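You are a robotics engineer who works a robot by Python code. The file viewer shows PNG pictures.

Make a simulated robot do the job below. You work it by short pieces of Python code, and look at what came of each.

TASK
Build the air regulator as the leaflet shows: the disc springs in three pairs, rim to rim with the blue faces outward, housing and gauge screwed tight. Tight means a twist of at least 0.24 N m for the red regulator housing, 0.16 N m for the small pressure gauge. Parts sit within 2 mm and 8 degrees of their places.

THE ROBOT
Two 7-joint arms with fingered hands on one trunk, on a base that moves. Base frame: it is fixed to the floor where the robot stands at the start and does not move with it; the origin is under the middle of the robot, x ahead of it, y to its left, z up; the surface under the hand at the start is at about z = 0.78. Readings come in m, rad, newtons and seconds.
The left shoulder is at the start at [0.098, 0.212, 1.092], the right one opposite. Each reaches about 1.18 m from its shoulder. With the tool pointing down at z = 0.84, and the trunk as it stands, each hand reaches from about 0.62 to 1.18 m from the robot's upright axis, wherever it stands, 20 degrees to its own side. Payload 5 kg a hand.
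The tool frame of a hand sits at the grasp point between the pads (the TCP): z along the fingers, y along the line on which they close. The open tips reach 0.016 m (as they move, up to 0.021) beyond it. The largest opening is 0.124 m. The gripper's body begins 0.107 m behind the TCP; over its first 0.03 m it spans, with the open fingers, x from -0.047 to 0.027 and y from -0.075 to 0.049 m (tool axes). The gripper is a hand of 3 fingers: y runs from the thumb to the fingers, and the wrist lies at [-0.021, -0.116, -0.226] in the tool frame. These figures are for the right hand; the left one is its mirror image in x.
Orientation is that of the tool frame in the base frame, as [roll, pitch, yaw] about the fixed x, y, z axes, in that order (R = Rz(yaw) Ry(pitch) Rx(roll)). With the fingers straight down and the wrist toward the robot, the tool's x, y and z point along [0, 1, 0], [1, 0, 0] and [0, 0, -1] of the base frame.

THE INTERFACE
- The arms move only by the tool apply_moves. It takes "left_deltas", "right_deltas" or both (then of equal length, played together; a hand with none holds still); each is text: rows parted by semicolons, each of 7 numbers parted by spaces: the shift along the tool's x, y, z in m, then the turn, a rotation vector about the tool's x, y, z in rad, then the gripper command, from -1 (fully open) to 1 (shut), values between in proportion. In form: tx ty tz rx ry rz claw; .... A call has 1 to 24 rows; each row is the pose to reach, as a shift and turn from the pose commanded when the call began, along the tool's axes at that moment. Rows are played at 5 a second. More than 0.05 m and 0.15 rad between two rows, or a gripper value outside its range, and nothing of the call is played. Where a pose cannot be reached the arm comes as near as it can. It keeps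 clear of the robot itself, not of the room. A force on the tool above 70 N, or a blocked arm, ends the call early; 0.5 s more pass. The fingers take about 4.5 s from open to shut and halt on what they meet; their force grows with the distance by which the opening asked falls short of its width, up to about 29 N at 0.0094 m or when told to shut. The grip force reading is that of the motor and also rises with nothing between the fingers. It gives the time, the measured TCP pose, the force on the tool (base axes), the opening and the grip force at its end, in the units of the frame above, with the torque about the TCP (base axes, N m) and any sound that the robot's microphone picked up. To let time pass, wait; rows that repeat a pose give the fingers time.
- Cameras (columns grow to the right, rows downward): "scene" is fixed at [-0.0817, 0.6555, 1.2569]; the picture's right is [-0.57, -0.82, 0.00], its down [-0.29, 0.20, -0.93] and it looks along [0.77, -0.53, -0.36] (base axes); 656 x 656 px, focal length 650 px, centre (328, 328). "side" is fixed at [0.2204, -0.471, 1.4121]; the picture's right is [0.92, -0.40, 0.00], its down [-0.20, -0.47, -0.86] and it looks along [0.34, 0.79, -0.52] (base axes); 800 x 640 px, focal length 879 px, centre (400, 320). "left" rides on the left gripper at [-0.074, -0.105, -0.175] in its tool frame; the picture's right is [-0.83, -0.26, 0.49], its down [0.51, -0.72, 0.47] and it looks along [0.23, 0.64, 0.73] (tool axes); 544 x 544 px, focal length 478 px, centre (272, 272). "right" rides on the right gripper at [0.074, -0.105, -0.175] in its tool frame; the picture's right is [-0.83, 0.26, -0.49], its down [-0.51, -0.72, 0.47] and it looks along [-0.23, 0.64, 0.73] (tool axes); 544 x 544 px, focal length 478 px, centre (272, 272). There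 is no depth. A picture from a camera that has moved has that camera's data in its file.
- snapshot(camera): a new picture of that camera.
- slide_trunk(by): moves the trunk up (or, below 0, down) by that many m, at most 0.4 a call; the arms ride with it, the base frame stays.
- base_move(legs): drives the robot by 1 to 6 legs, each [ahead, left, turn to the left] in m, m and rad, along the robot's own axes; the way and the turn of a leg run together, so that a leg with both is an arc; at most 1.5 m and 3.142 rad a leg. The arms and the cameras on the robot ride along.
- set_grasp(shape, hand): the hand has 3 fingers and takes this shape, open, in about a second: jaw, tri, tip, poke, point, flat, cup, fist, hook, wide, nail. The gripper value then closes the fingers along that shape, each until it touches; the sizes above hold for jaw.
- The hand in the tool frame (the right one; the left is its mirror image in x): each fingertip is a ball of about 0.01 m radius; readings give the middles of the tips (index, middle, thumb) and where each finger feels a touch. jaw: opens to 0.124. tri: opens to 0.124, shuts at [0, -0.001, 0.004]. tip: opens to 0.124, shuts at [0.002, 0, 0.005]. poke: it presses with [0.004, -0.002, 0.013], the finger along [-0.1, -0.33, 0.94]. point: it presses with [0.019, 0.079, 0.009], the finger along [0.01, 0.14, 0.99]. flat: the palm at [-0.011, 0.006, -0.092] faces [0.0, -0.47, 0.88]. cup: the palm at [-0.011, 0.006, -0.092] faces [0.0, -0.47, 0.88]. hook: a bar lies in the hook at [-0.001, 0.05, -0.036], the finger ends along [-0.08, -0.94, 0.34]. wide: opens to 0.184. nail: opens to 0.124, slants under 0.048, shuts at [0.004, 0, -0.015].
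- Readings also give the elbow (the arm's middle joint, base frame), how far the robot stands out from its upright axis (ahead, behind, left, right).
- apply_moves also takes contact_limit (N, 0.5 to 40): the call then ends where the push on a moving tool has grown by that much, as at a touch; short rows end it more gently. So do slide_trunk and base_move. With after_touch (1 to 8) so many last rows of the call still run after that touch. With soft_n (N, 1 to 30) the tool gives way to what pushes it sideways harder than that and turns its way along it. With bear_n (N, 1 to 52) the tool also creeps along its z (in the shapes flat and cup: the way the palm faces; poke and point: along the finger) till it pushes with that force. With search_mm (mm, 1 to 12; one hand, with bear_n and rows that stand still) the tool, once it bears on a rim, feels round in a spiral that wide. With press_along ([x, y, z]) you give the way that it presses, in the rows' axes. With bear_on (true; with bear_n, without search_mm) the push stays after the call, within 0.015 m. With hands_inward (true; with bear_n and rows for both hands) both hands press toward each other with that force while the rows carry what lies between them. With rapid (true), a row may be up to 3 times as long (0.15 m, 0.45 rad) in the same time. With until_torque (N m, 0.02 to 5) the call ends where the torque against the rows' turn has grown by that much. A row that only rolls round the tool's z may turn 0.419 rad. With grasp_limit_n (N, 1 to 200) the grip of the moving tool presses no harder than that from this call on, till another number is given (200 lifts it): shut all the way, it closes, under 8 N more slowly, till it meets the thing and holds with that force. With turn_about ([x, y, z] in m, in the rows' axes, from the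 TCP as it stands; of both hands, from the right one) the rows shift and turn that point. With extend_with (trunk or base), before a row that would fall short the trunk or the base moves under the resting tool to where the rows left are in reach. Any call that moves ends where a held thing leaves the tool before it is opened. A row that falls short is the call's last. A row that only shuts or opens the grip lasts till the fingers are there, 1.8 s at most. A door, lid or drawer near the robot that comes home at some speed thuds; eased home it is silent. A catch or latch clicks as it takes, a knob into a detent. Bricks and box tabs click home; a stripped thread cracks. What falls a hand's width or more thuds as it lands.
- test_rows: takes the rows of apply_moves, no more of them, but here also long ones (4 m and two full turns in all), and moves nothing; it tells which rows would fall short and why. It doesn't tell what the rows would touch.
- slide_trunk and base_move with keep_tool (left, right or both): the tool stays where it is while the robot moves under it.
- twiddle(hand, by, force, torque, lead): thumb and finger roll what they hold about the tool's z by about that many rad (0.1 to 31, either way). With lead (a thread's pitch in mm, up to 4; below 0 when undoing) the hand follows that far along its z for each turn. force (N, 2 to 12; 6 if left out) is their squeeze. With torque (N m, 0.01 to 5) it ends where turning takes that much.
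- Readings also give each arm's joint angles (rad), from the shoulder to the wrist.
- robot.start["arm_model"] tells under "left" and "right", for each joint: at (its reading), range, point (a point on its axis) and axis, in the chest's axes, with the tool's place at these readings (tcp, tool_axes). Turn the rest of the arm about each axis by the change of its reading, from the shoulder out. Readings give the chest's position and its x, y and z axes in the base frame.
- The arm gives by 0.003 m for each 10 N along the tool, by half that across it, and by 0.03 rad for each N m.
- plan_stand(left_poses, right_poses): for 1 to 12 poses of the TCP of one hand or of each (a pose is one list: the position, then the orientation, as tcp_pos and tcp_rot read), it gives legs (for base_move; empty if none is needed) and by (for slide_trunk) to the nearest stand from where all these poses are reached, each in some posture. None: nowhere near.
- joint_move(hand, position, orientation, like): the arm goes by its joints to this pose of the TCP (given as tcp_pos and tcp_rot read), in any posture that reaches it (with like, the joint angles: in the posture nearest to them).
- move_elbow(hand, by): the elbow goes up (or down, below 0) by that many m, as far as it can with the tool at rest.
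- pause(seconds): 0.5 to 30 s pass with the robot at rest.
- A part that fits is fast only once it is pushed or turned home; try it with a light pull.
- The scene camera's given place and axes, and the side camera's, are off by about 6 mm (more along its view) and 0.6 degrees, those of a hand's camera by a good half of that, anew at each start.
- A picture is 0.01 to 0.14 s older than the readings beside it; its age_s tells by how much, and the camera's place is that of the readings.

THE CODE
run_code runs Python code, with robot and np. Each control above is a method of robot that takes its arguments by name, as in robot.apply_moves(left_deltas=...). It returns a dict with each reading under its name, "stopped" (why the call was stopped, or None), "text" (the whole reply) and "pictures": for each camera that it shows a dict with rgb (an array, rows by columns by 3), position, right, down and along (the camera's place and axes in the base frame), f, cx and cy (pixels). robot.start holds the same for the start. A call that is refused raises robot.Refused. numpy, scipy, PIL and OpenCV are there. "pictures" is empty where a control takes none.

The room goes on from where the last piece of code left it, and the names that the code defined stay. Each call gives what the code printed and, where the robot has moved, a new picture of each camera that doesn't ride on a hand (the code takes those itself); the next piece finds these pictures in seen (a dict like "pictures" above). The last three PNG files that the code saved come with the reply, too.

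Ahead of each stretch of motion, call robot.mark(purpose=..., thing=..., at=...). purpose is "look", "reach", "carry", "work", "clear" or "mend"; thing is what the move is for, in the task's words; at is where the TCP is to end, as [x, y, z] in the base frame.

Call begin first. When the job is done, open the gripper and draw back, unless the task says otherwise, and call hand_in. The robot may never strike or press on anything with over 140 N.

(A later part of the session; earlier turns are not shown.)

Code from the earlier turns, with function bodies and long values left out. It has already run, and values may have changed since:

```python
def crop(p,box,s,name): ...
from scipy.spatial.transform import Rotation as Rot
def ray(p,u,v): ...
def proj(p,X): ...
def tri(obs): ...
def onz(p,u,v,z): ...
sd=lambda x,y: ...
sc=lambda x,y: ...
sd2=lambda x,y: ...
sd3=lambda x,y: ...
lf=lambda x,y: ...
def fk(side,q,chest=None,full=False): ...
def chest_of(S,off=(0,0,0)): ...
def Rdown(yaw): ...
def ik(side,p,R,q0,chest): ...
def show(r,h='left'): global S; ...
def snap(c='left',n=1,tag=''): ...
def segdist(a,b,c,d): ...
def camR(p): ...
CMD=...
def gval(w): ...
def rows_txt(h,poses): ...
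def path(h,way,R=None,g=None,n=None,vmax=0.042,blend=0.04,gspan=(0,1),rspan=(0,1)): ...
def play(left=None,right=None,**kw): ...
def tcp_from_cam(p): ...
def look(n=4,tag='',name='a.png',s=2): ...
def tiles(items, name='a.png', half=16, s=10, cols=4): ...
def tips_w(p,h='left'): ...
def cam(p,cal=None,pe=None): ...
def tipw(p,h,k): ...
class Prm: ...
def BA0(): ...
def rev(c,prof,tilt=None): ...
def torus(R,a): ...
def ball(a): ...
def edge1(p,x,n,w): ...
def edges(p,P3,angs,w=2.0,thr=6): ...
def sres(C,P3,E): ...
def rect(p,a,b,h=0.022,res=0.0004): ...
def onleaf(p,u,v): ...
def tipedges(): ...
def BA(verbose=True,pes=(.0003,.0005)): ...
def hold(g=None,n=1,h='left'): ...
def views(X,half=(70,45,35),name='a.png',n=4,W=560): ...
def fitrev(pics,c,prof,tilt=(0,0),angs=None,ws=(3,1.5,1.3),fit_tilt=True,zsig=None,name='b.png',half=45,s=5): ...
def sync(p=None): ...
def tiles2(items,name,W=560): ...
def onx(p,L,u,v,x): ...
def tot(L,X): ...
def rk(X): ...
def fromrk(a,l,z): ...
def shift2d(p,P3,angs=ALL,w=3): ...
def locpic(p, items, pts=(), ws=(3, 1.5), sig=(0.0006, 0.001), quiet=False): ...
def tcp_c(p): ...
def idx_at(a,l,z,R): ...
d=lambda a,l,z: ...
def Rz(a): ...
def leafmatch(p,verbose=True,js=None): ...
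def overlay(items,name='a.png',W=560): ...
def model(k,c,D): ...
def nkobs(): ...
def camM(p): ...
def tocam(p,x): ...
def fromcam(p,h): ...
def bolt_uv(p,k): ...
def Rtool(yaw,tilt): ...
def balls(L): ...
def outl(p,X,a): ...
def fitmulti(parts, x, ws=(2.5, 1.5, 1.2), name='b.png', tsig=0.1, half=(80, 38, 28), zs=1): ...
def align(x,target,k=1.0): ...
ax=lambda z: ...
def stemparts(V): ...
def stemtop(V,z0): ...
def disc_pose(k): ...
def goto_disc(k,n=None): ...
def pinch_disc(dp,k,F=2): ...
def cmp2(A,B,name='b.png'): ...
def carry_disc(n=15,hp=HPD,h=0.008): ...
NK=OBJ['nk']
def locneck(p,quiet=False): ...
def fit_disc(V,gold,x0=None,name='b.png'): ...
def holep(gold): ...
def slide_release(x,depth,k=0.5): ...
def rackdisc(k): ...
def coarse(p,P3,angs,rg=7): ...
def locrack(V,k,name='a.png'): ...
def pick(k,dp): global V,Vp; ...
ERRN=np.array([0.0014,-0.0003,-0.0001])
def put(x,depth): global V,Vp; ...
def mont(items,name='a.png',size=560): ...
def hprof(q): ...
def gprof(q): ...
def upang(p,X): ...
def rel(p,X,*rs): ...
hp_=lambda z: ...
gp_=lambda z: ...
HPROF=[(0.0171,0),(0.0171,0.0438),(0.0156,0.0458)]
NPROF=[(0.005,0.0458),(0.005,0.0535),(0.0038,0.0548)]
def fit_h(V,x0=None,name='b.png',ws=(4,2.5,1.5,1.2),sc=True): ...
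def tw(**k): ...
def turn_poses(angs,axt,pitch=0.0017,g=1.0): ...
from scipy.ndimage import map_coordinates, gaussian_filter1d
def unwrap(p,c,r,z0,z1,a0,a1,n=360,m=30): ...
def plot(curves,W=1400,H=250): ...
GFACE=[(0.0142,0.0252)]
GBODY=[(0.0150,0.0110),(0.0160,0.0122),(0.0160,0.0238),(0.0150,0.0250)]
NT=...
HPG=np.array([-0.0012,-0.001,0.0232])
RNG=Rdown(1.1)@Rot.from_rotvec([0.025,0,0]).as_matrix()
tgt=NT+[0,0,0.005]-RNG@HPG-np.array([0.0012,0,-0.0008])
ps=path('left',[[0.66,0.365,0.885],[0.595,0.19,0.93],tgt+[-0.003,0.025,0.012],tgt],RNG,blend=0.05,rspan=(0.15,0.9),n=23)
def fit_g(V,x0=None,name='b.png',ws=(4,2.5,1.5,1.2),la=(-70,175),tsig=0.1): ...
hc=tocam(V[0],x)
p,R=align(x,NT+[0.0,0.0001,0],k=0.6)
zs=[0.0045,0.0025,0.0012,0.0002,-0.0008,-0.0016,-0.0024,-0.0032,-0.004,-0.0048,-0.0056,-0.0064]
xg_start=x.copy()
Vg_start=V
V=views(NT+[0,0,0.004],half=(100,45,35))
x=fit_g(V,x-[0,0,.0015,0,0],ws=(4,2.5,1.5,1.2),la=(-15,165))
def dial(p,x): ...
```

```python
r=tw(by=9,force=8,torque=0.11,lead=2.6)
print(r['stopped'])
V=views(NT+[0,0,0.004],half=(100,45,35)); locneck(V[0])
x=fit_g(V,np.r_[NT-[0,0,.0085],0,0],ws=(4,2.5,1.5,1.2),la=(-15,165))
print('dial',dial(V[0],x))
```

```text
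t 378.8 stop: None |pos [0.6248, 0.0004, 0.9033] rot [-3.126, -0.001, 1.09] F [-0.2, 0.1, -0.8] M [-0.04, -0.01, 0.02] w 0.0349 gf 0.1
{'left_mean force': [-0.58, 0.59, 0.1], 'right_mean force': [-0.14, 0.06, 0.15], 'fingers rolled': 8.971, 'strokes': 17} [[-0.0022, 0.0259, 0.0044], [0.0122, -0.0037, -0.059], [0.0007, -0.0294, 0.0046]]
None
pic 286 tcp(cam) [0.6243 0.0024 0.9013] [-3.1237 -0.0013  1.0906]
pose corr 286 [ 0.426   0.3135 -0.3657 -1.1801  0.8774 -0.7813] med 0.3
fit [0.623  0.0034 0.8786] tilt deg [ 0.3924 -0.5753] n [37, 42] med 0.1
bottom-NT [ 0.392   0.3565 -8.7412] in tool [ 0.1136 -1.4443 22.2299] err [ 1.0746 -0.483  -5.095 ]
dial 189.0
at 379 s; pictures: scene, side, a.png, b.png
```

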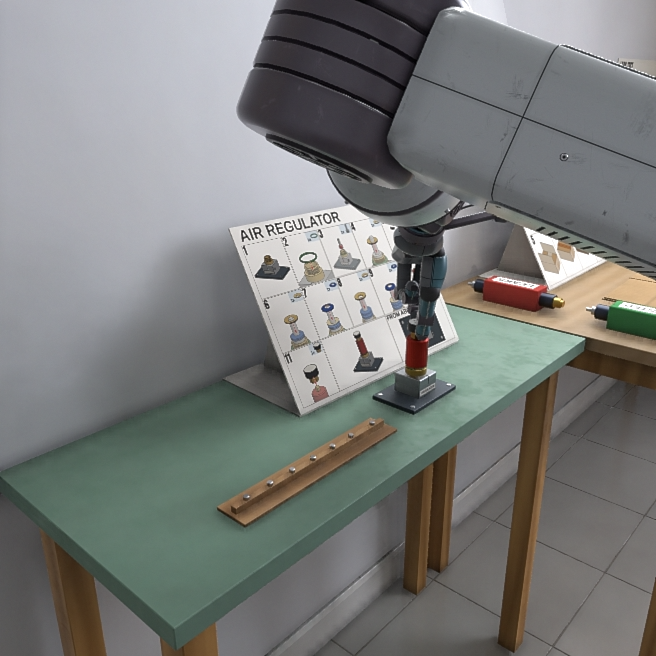

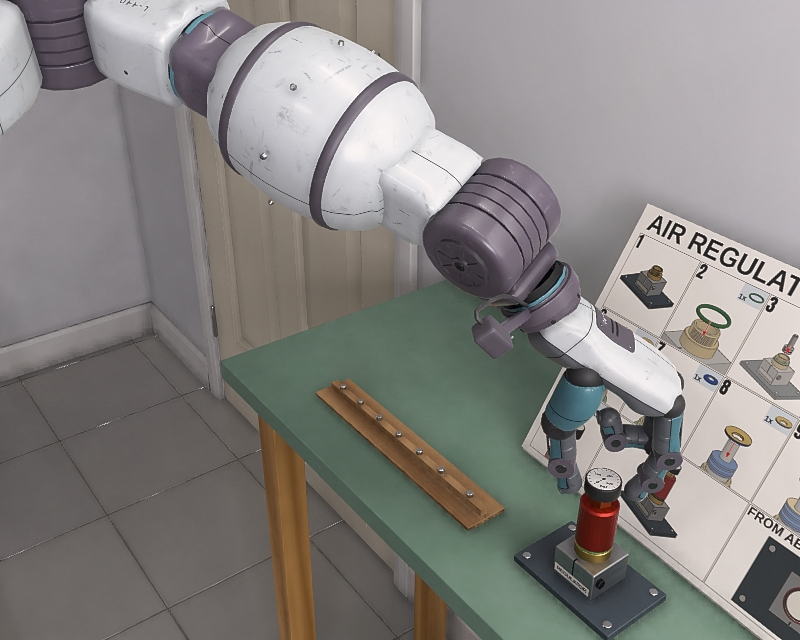

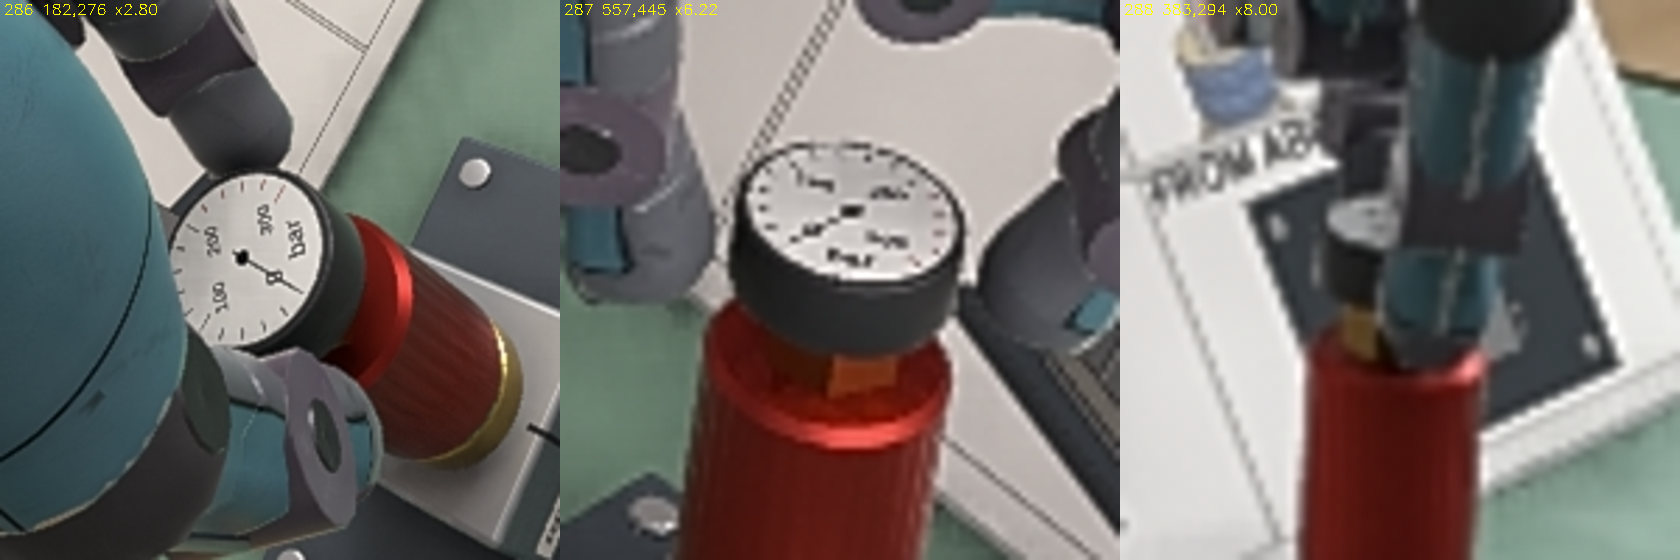

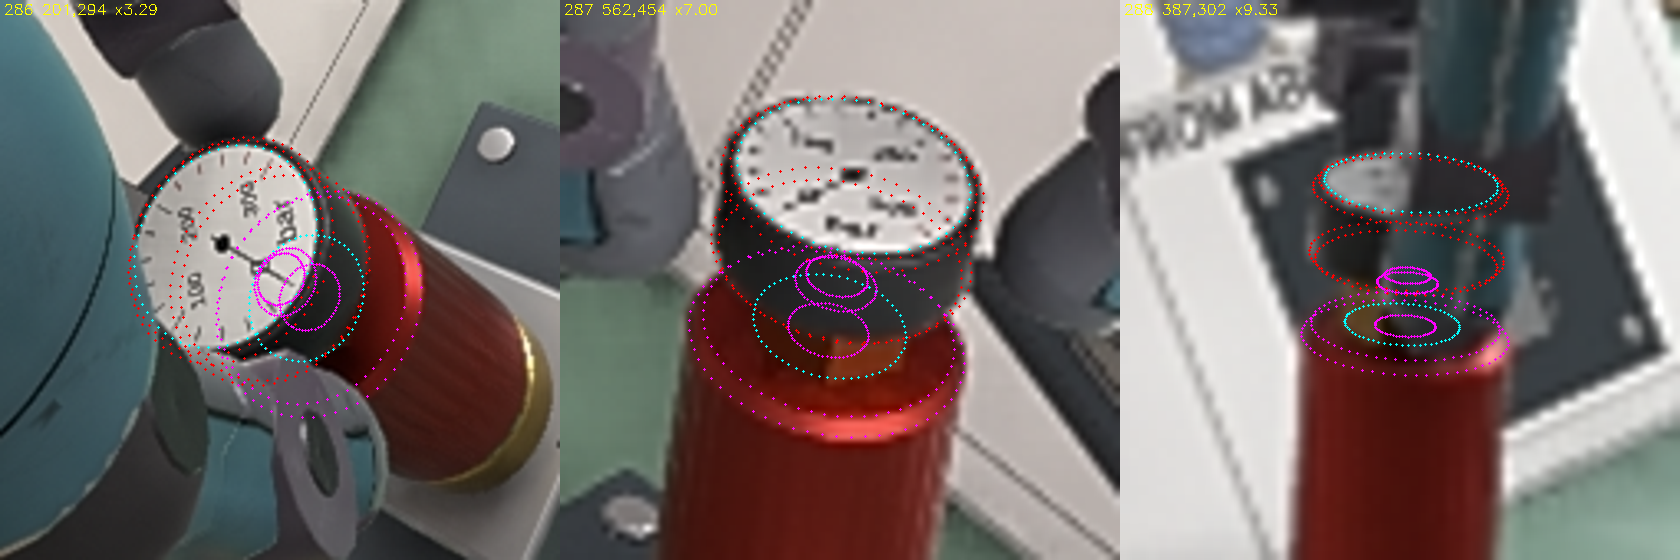

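```python
t,Rt=tcp_c(V[0]);CMD['left']=dict(p=t-np.array([0.0012,0,-0.0005]),R=Rt,g=gval(0.035))
xg=x.copy();GC=rev(x[:3],[(0,0.018)],x[3:])[0]
axt=Rt.T@(GC-t);print(axt*1000)
sh=np.array([axt[0]+0.0007,0,0]);axt=axt-sh
c=CMD['left'];p=c['p']+c['R']@sh;R=c['R']
robot.mark(purpose='work',thing='pressure gauge',at=list(p))
r=play(left=[(p,R,1.0)],grasp_limit_n=200)
Vg2=views(NT+[0,0,0.004],half=(100,45,35),name='c.png'); locneck(Vg2[0]);print('dial',dial(Vg2[0],xg))
tc=r.get('left_touch')
if r['stopped'] is None and tc and tc[0] and tc[2]:
    r=play(left=turn_poses(np.arange(1,16)*0.04,axt,pitch=0.0015),until_torque=0.22)
    V=views(NT+[0,0,0.004],half=(100,45,35)); locneck(V[0])
    x=fit_g(V,xg,ws=(2.5,1.5,1.2),la=(-15,165))
    print('dial',dial(V[0],x))
```

```text
[-0.0819 -1.8741  4.2361]
t 380.2 stop: None |pos [0.6254, 0.002, 0.9017] rot [-3.124, -0.001, 1.091] F [-2.8, -0.5, -0.4] M [0.03, 0.01, 0.08] w 0.0256 gf 29.0
   cmd [0.6237 0.0029 0.9013] tips [-0.0019, 0.0209, 0.0049] [-0.0002, -0.0239, 0.0035] {'left_touch': [[-0.0028, 0.014, 0.0053], None, [0.0, -0.0172, 0.0039]], "left joints allow a turn about the tool's z of": [1.396, -1.047]}
pic 289 tcp(cam) [0.6245 0.0034 0.901 ] [-3.1245 -0.0014  1.0927]
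pose corr 289 [ 0.4586  0.3074 -0.5176 -0.7653  1.6374 -1.0663] med 0.34
dial 189.5
t 385.6 stop: None |pos [0.6195, -0.0017, 0.9019] rot [-3.123, 0.01, 0.495] F [-8.8, -2.4, -0.2] M [0.04, 0.12, 0.01] w 0.0225 gf 29.3
   cmd [0.6232 0.0018 0.9012] tips [-0.0024, 0.0195, 0.0037] [-0.0007, -0.024, 0.0041] {'left_touch': [[-0.0018, 0.0131, 0.0046], None, [0.0007, -0.0166, 0.0038]], "left joints allow a turn about the tool's z of": [0.873, -1.571]}
pic 292 tcp(cam) [ 0.6207 -0.0003  0.9014] [-3.122   0.0105  0.4964]
pose corr 292 [-0.2101 -0.2275  0.0477  1.6357  0.5932 -1.7808] med 0.3
fit [0.6244 0.0035 0.8791] tilt deg [ 1.0301 -2.7523] n [32, 42] med 0.18
bottom-NT [ 1.7585  0.5034 -8.2955] in tool [ 5.732  -1.0765 22.1756] err [-2.8979 -2.3144  0.0943]
dial 172.0
at 386 s; pictures: scene, side, c.png, a.png, b.png
```

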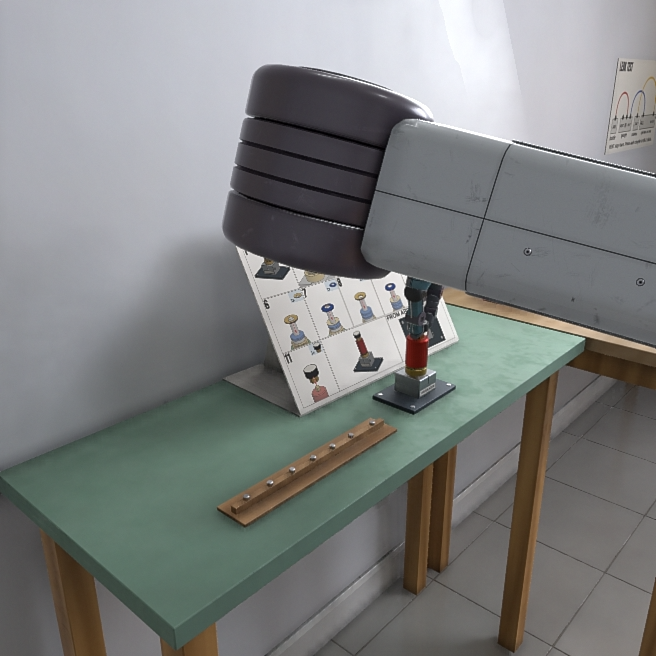

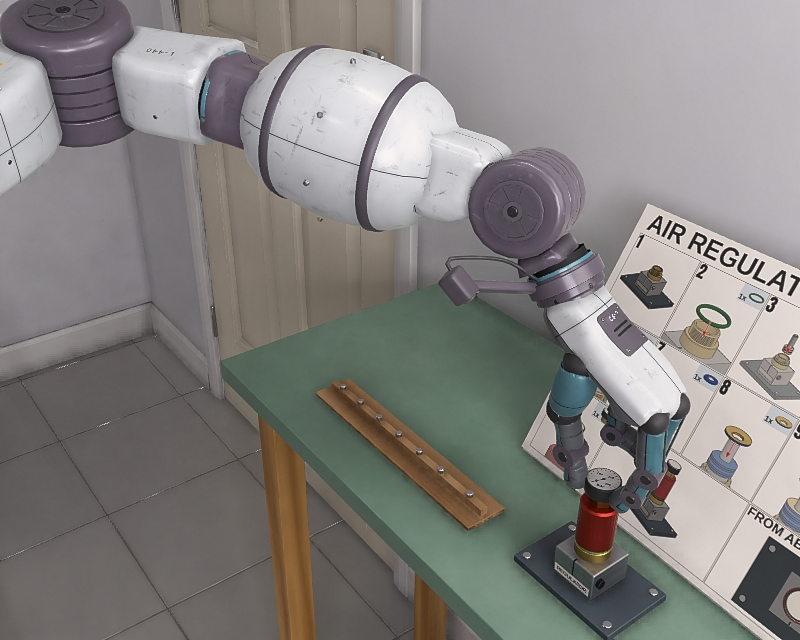

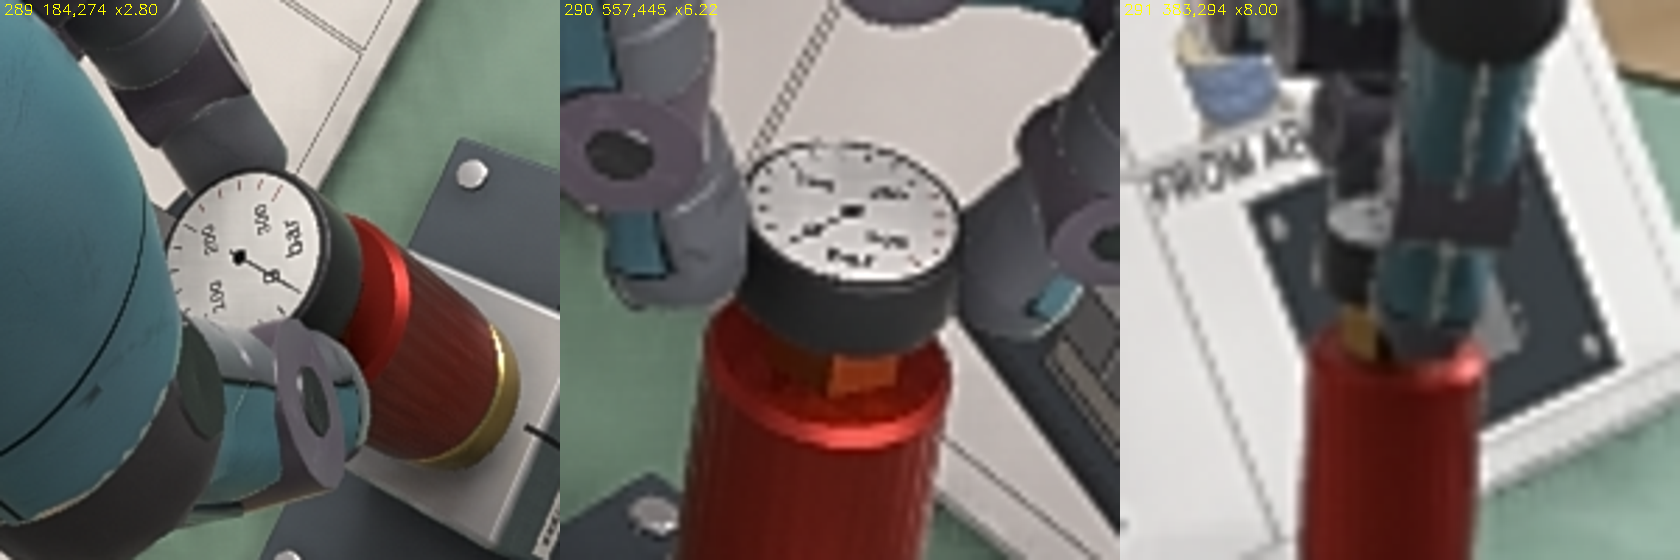

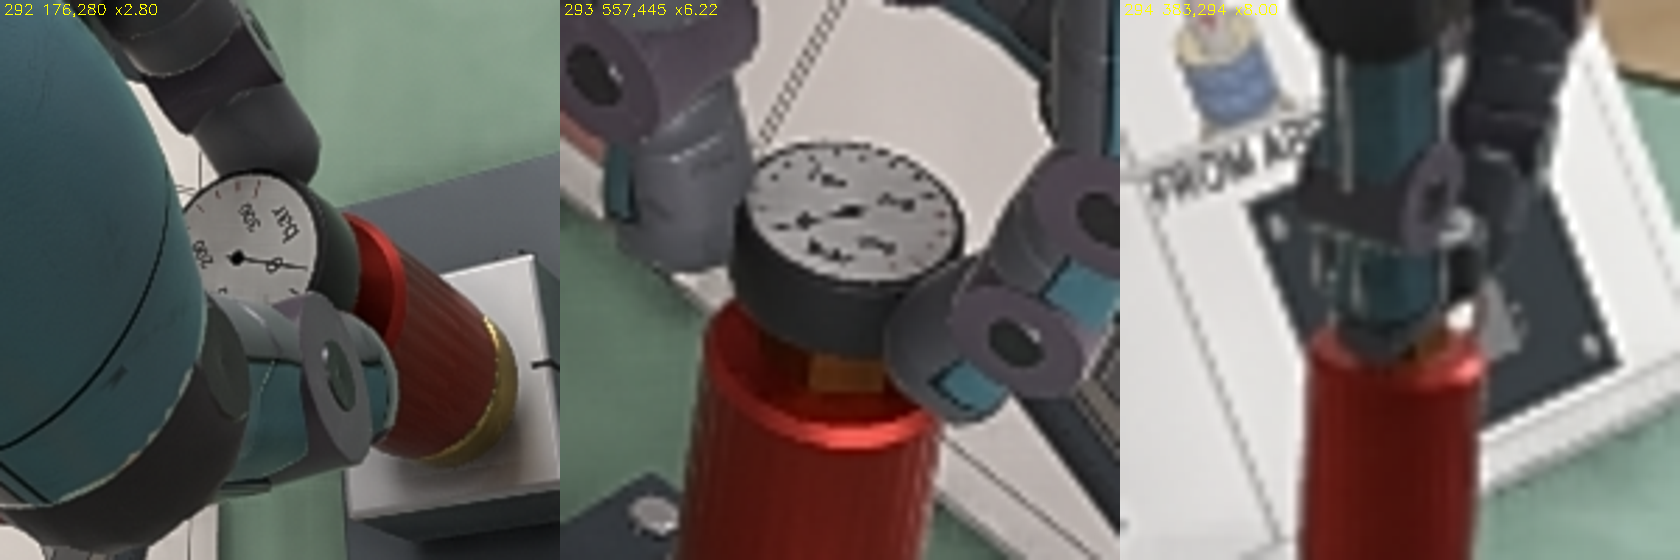

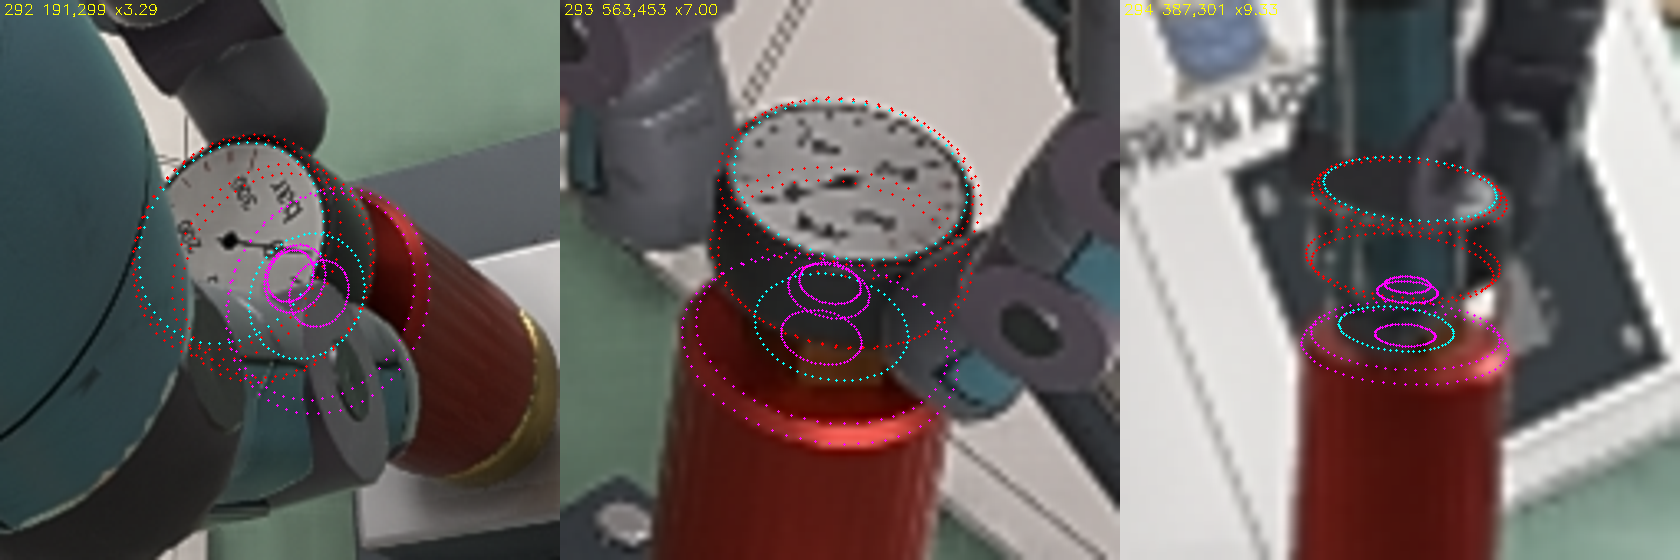

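```python
PT=np.array([0.0003,0.0,0.004]);RT=Rdown(1.3)
GC=np.r_[NT[:2]+[0.0002,0.0002],xg[2]+0.018]
tgt=GC-RT@PT-np.array([0.0012,-0.0002,-0.0008])
robot.mark(purpose='mend',thing='pressure gauge',at=list(tgt))
r=play(left=hold(gval(0.046),1))
if not r.get('left_touch') and r['stopped'] is None:
    r=play(left=path('left',[tgt+[0,0,0.025]],RT,g=gval(0.09),n=10))
    r=show(robot.set_grasp(shape='tri',hand='left'));CMD['left']['g']=-1.0;print(r['left_fingertips'],r.get('left_touch'))
    r=play(left=path('left',[tgt],RT,g=gval(0.042),n=11))
V=views(NT+[0,0,0.004],half=(100,45,35)); locneck(V[0])
x=fit_g(V,xg,ws=(2.5,1.5,1.2),la=(-15,165));print('dial',dial(V[0],x))
t,Rt=tcp_c(V[0]);axt=Rt.T@(rev(x[:3],[(0,0.018)],x[3:])[0]-t);print('axis in tool',axt*1000,r['left_fingertips'])
```

```text
t 388.5 stop: None |pos [0.6184, -0.0026, 0.9012] rot [-3.123, 0.01, 0.495] F [0.6, -0.7, 0.0] M [-0.02, 0.02, 0.02] w 0.0479 gf 0.1
   cmd [0.6232 0.0018 0.9012] tips [-0.0001, 0.0329, 0.0053] [0.0, -0.0337, 0.0045] {'left_mean force': [-0.44, 0.1, -0.06], 'right_mean force': [-0.06, -0.04, -0.04], "left joints allow a turn about the tool's z of": [0.873, -1.571]}
t 391.0 stop: None |pos [0.6229, 0.003, 0.9273] rot [-3.14, 0.004, 1.303] F [-0.1, 0.1, 0.3] M [-0.05, -0.01, -0.03] w 0.0883 gf 0.0
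   cmd [0.6215 0.0031 0.9264] tips [-0.0003, 0.0539, 0.0045] [0.0004, -0.0546, 0.0045] {"left joints allow a turn about the tool's z of": [1.745, -0.873]}
t 391.9 stop: None |pos [0.6228, 0.0027, 0.9274] rot [-3.14, 0.004, 1.303] F [0.0, -0.3, 0.5] M [0.0, 0.0, 0.01] w 0.1112 gf 0.1
[[-0.0121, 0.0688, 0.0046], [0.0135, 0.0621, 0.0052], [-0.0003, -0.0721, 0.0017]] None
t 395.2 stop: None |pos [0.6228, 0.0023, 0.9022] rot [-3.14, 0.004, 1.303] F [-0.1, 0.3, 0.5] M [0.0, 0.03, 0.03] w 0.0417 gf 0.0
   cmd [0.6215 0.0031 0.9014] tips [-0.0117, 0.0296, 0.0055] [0.0, -0.0318, 0.0038] {"left joints allow a turn about the tool's z of": [1.745, -0.873]}
pic 295 tcp(cam) [0.6227 0.0022 0.9015] [-3.1378  0.003   1.3022]
pose corr 295 [ 0.5646  1.4403 -0.9494 -1.0762  0.527  -0.1245] med 0.23
fit [0.6233 0.0031 0.8784] tilt deg [-0.4213 -0.8464] n [37, 44] med 0.1
bottom-NT [ 0.6837  0.093  -9.0022] in tool [-0.1607  0.2965 22.041 ] err [ 1.6297  0.2808 -1.0199]
dial 173.0
axis in tool [-0.1785 -0.0667  4.0446] [[-0.0117, 0.0296, 0.0055], [0.0119, 0.0301, 0.0059], [0.0, -0.0318, 0.0038]]
at 395 s; pictures: scene, side, a.png, b.png
```

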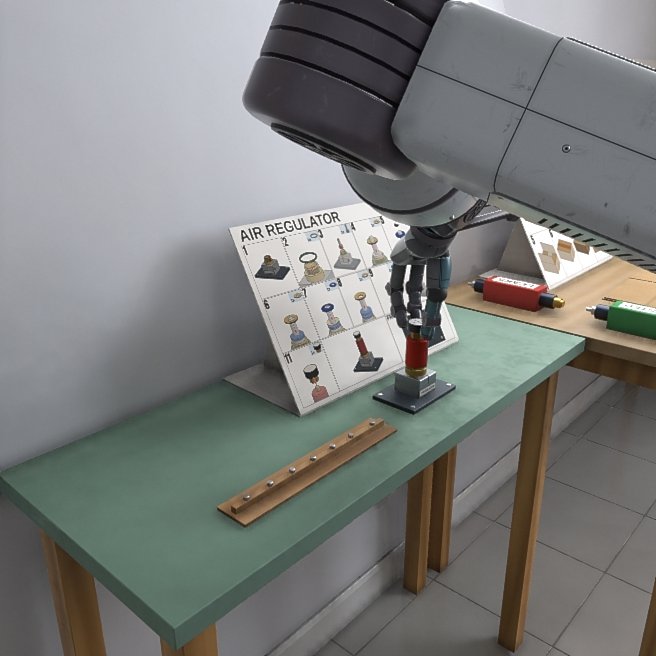

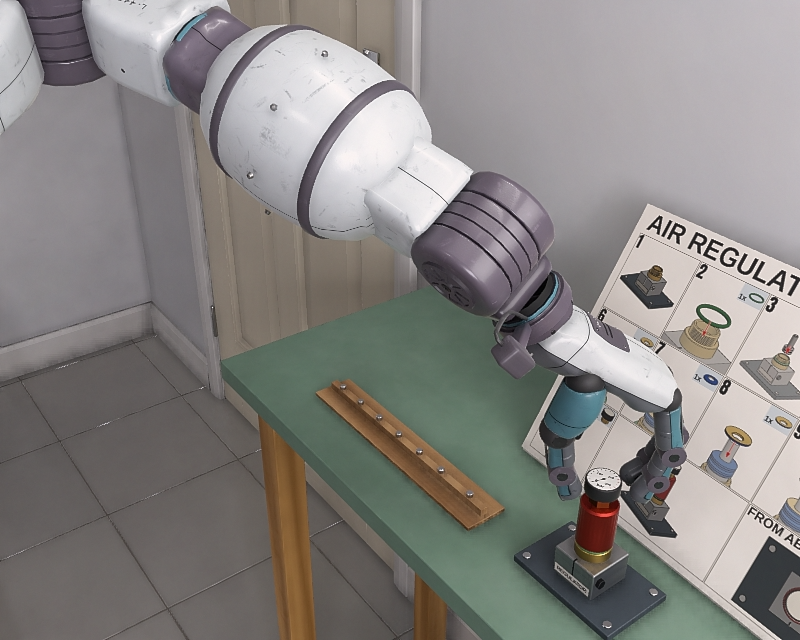

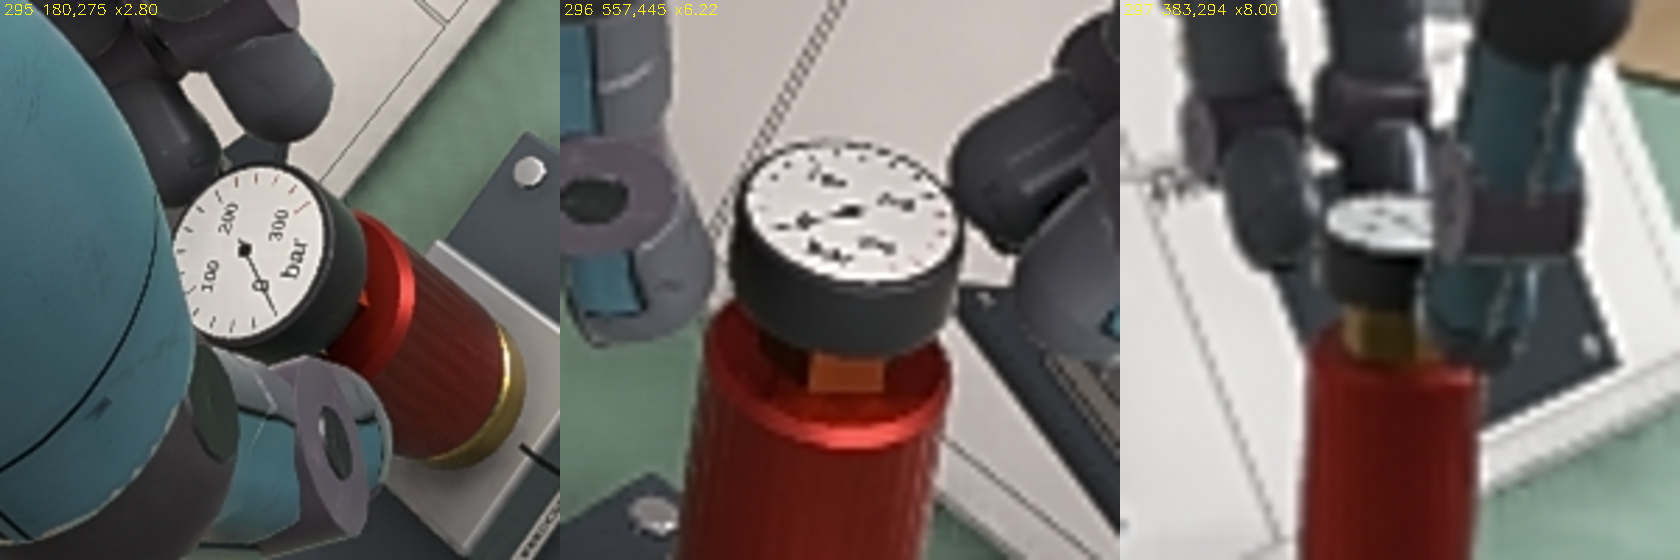

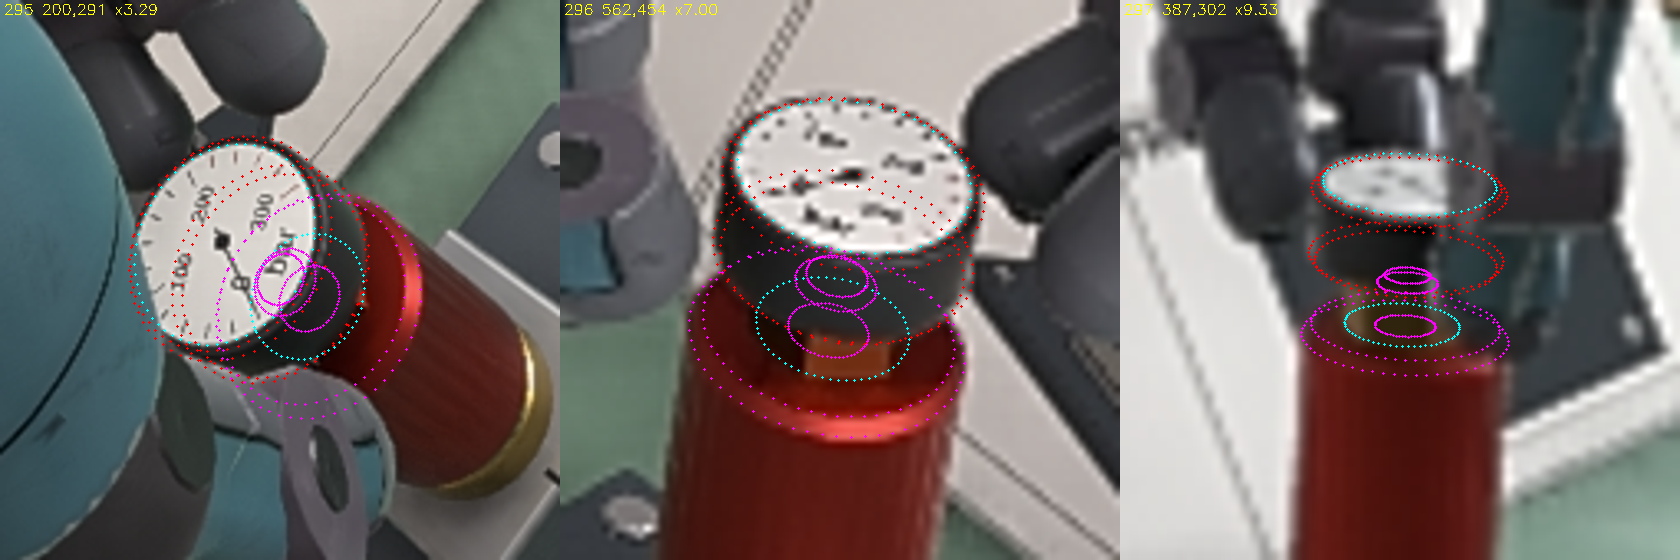

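```python
xg=x.copy();V_pre=V
robot.mark(purpose='work',thing='pressure gauge',at=list(CMD['left']['p']))
r=play(left=hold(1.0,1))
Vg3=views(NT+[0,0,0.004],half=(100,45,35),name='c.png'); locneck(Vg3[0]);print('dial',dial(Vg3[0],xg))
tc=r.get('left_touch')
if r['stopped'] is None and tc and all(q is not None for q in tc):
    r=play(left=turn_poses(np.arange(1,16)*0.04,axt,pitch=0.0015),until_torque=float(np.clip(0.225-0.7*r['left_moment'][2],0.17,0.28)))
    V=views(NT+[0,0,0.004],half=(100,45,35)); locneck(V[0])
    x=fit_g(V,xg,ws=(2.5,1.5,1.2),la=(-15,165))
    print('dial',dial(V[0],x))
```

```text
t 397.0 stop: None |pos [0.6223, 0.0019, 0.9009] rot [-3.139, 0.004, 1.303] F [-1.9, 0.2, 0.3] M [0.05, 0.01, 0.02] w 0.0227 gf 28.4
   cmd [0.6215 0.0031 0.9014] tips [-0.0128, 0.0188, 0.0039] [0.0007, -0.023, 0.0031] {'left_mean force': [-0.05, -0.16, -0.11], 'left_touch': [[-0.0088, 0.0127, 0.0035], [0.0094, 0.013, 0.0041], [0.0006, -0.0162, 0.004]], 'right_mean force': [0.0, -0.06, 0.08], "left joints allow a turn about the tool's z of": [1.745, -0.873]}
pic 298 tcp(cam) [0.6224 0.0023 0.9009] [-3.137   0.0033  1.303 ]
pose corr 298 [ 0.5622  1.3652 -0.993  -1.0235  0.3283 -0.0024] med 0.19
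dial 173.5
t 399.1 stop: stopped in row 7 (left hand): the torque grew by the amount asked; the commanded pose is now the measured one |pos [0.624, 0.0041, 0.9011] rot [-3.14, 0.003, 1.068] F [-1.8, 0.9, -0.4] M [-0.04, -0.01, 0.2] w 0.021 gf 28.6
   cmd [0.6216 0.003  0.9013] tips [-0.012, 0.0191, 0.0056] [-0.0041, -0.0236, 0.0035] {'left_touch': [[-0.0085, 0.0141, 0.0045], [0.0087, 0.0122, 0.0038], [-0.0033, -0.0159, 0.0033]], "left joints allow a turn about the tool's z of": [1.571, -1.047], 'stopped in row 7 (left hand)': 'the torque grew by the amount asked; the commanded pose is now the measured one'}
pic 301 tcp(cam) [0.6234 0.0032 0.8998] [-3.1399  0.0024  1.068 ]
pose corr 301 [ 0.1917  1.0219  0.1844 -0.5117  0.3253  0.2812] med 0.24
fit [0.6231 0.0031 0.8785] tilt deg [-0.0574 -0.5335] n [37, 43] med 0.1
bottom-NT [ 0.4861  0.129  -8.9223] in tool [-1.078   0.1764 21.4244] err [ 1.9259  1.1764 -1.4165]
dial 173.0
at 399 s; pictures: scene, side, c.png, a.png, b.png
```

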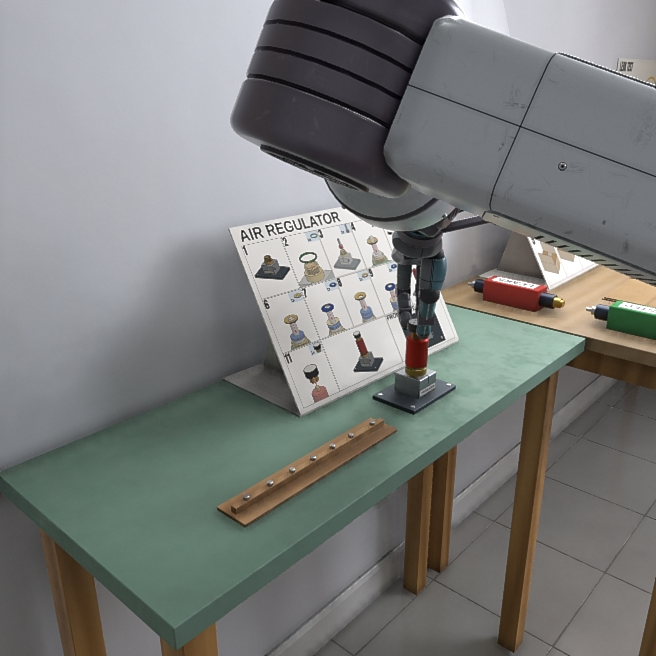

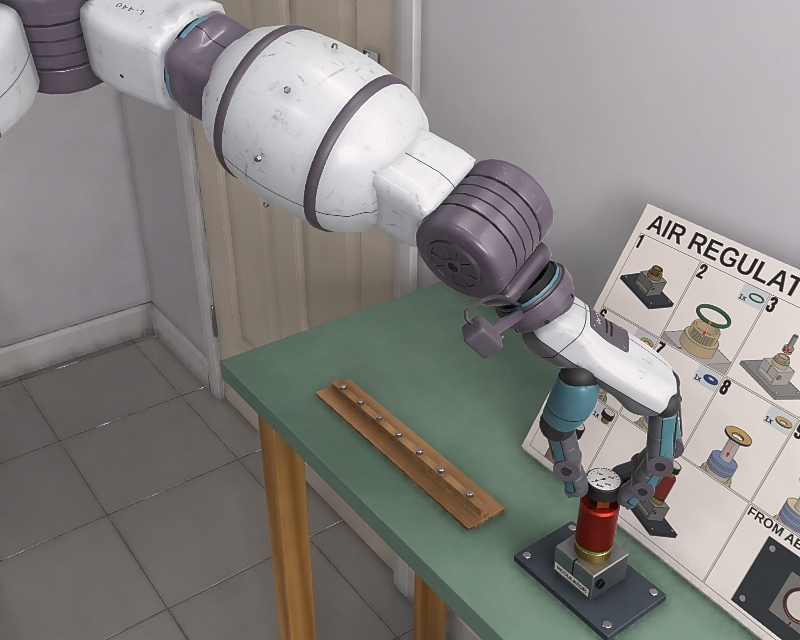

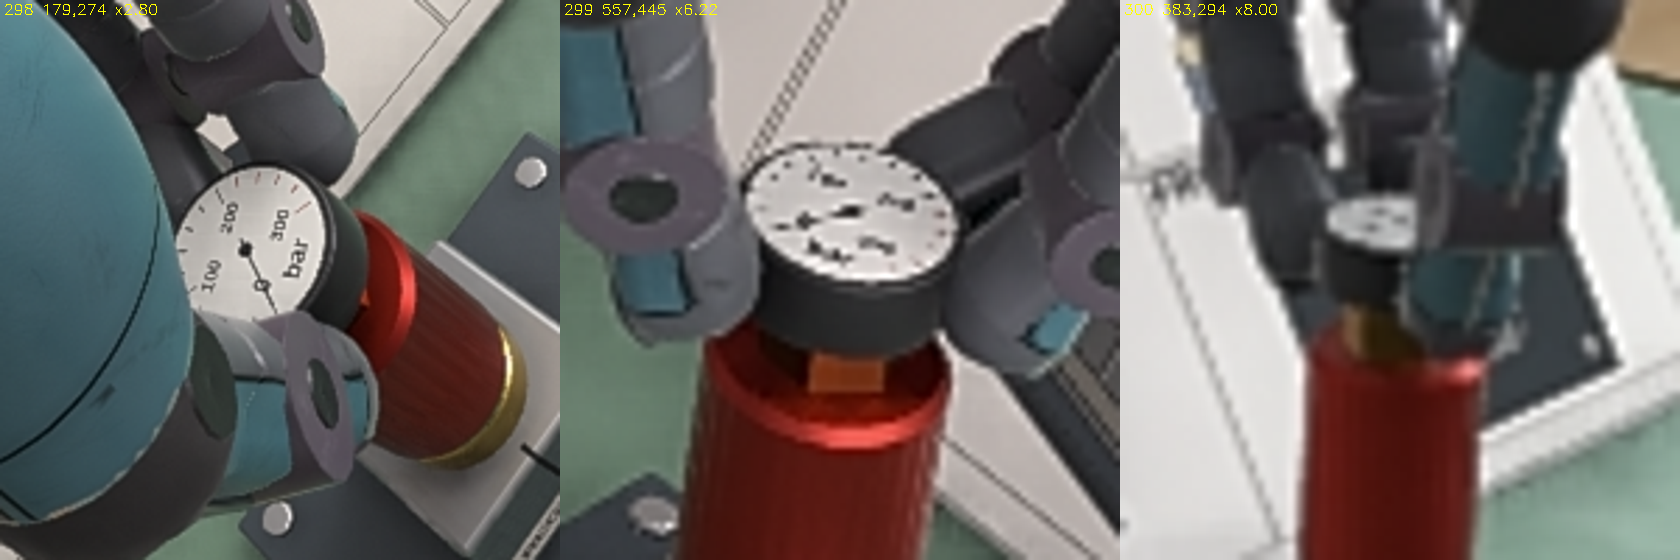

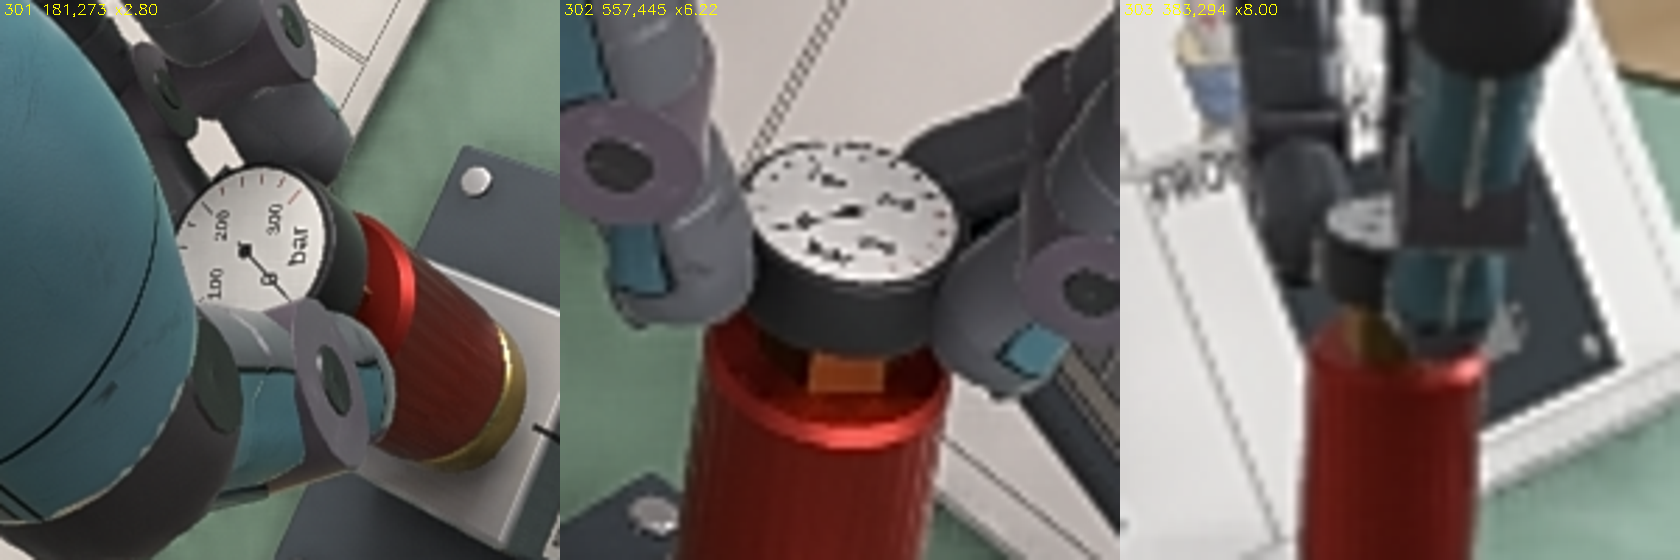

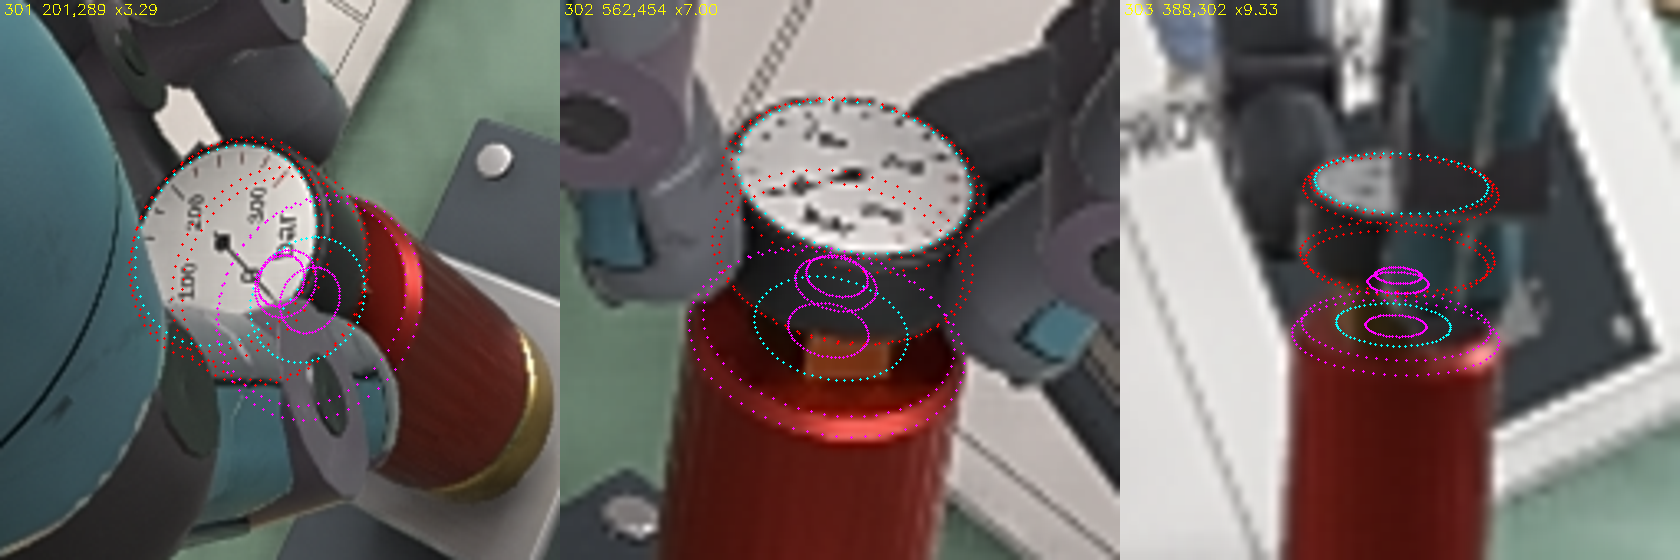

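```python
s=robot.snapshot(camera='side');print([k for k in s.keys()])
if 'left_moment' in s:
    M=[robot.snapshot(camera='side')['left_moment'][2] for _ in range(10)];print(M,np.mean(M))
else:
    M=[]
    for _ in range(2):
        q=show(robot.pause(seconds=0.5));M.append(q['left_moment'][2])
    print(M,{k:v for k,v in q.items() if k not in robot.start and k!='text'})
```

```text
['stopped', 'text', 'taken', 'pictures']
t 399.6 stop: None |pos [0.6239, 0.0041, 0.9011] rot [-3.14, 0.003, 1.068] F [-2.1, 0.1, -0.7] M [-0.02, -0.01, 0.3] w 0.021 gf 29.1
t 400.1 stop: None |pos [0.6238, 0.0039, 0.9011] rot [-3.141, 0.002, 1.07] F [-1.2, -0.6, -0.1] M [0.02, -0.02, 0.28] w 0.0206 gf 28.9
[0.3, 0.28] {'left_mean force': [-1.38, 0.7, -0.11], 'left_touch': [[-0.0095, 0.0135, 0.0053], [0.009, 0.012, 0.0048], [-0.003, -0.0153, 0.0032]], 'right_mean force': [0.45, -0.16, 0.06]}
at 400 s; pictures: scene, side
```

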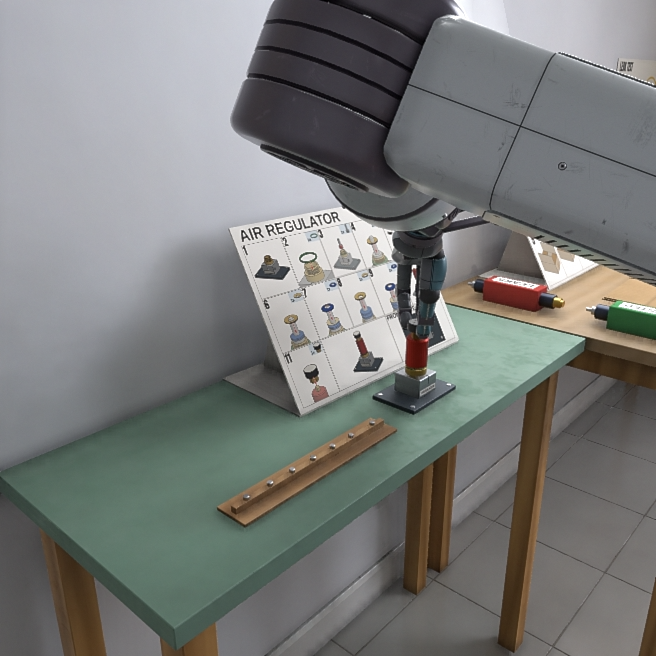

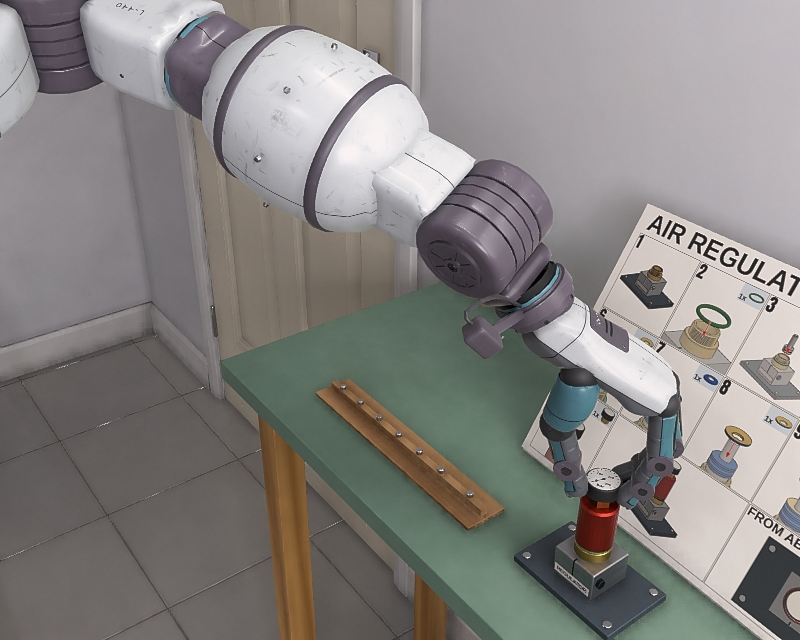

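```python
t,Rt=tcp_c(V[0]);CMD['left']=dict(p=t-ERRN+[0,0,0.0005],R=Rt,g=1.0)
c=CMD['left'];end=np.array([0.52,0.10,1.0])
robot.mark(purpose='clear',thing='pressure gauge',at=list(end))
r=play(left=hold(gval(0.048),1))
V=views(NT+[0,0,0.004],half=(100,45,35),name='c.png'); locneck(V[0])
x=fit_g(V,xg,ws=(2.5,1.5,1.2),la=(-15,165),name=None);print('dial',dial(V[0],x))
if not r.get('left_touch'):
    r=play(left=path('left',[c['p']+[0,0,0.05],end],g=-1.0,n=13,blend=0.03))
A=snap('side',6);B=snap('scene',6)
HBf=NT-[0,0,.0548];X=HBf+[0,0,.02]
xf=fitmulti([(A,HPROF,rel(A,X,(60,300,6))),(B,HPROF,rel(B,X,(60,300,6)))],np.r_[HBf,0,0],ws=(1.2,1.2));print('housing bottom-NK',(xf[:3]-NK)*1000)
overlay([(A,HBf+[0,0,.015],75,[]),(B,HBf+[0,0,.015],55,[]),(A,HBf+[0,0,.025],55,[rev(xf[:3],HPROF,xf[3:]),rev(x[:3],GFACE,x[3:])])],'a.png')
```

```text
t 401.7 stop: None |pos [0.624, 0.004, 0.9011] rot [-3.141, 0.002, 1.061] F [0.9, 0.6, -0.1] M [-0.02, 0.0, 0.01] w 0.0471 gf 0.1
   cmd [0.6221 0.0045 0.9005] tips [-0.0117, 0.0337, 0.005] [-0.0006, -0.0355, 0.0045] {'left_mean force': [-0.37, 0.04, 0.04], 'right_mean force': [-0.45, 0.11, -0.22], "left joints allow a turn about the tool's z of": [1.571, -1.047]}
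pic 304 tcp(cam) [0.6228 0.0045 0.9009] [-3.1379  0.0006  1.0629]
pose corr 304 [ 0.7718 -0.0739 -0.5361 -1.4202  0.6616 -0.825 ] med 0.34
fit [0.6232 0.003  0.8786] tilt deg [-0.4181 -0.7753] n [37, 45] med 0.15
bottom-NT [ 0.5806 -0.0076 -8.8098] in tool [-1.0487  0.3675 21.6535] err [ 1.3476 -0.4066 -0.2565]
dial 172.5
t 404.8 stop: None |pos [0.522, 0.0983, 1.0007] rot [-3.141, 0.001, 1.061] F [0.5, 0.9, 0.5] M [-0.04, -0.05, 0.01] w 0.1126 gf 0.1
   cmd [0.52 0.1  1.  ] tips [-0.0124, 0.0672, 0.0053] [-0.0004, -0.0681, 0.0031] {"left joints allow a turn about the tool's z of": [2.793, -2.269]}
fit [0.6226 0.003  0.8323] tilt deg [-0.8022  0.8056] n [39, 36] med 0.12
housing bottom-NK [-0.363  -0.275  -6.5309]
at 407 s; pictures: scene, side, c.png, a.png
```

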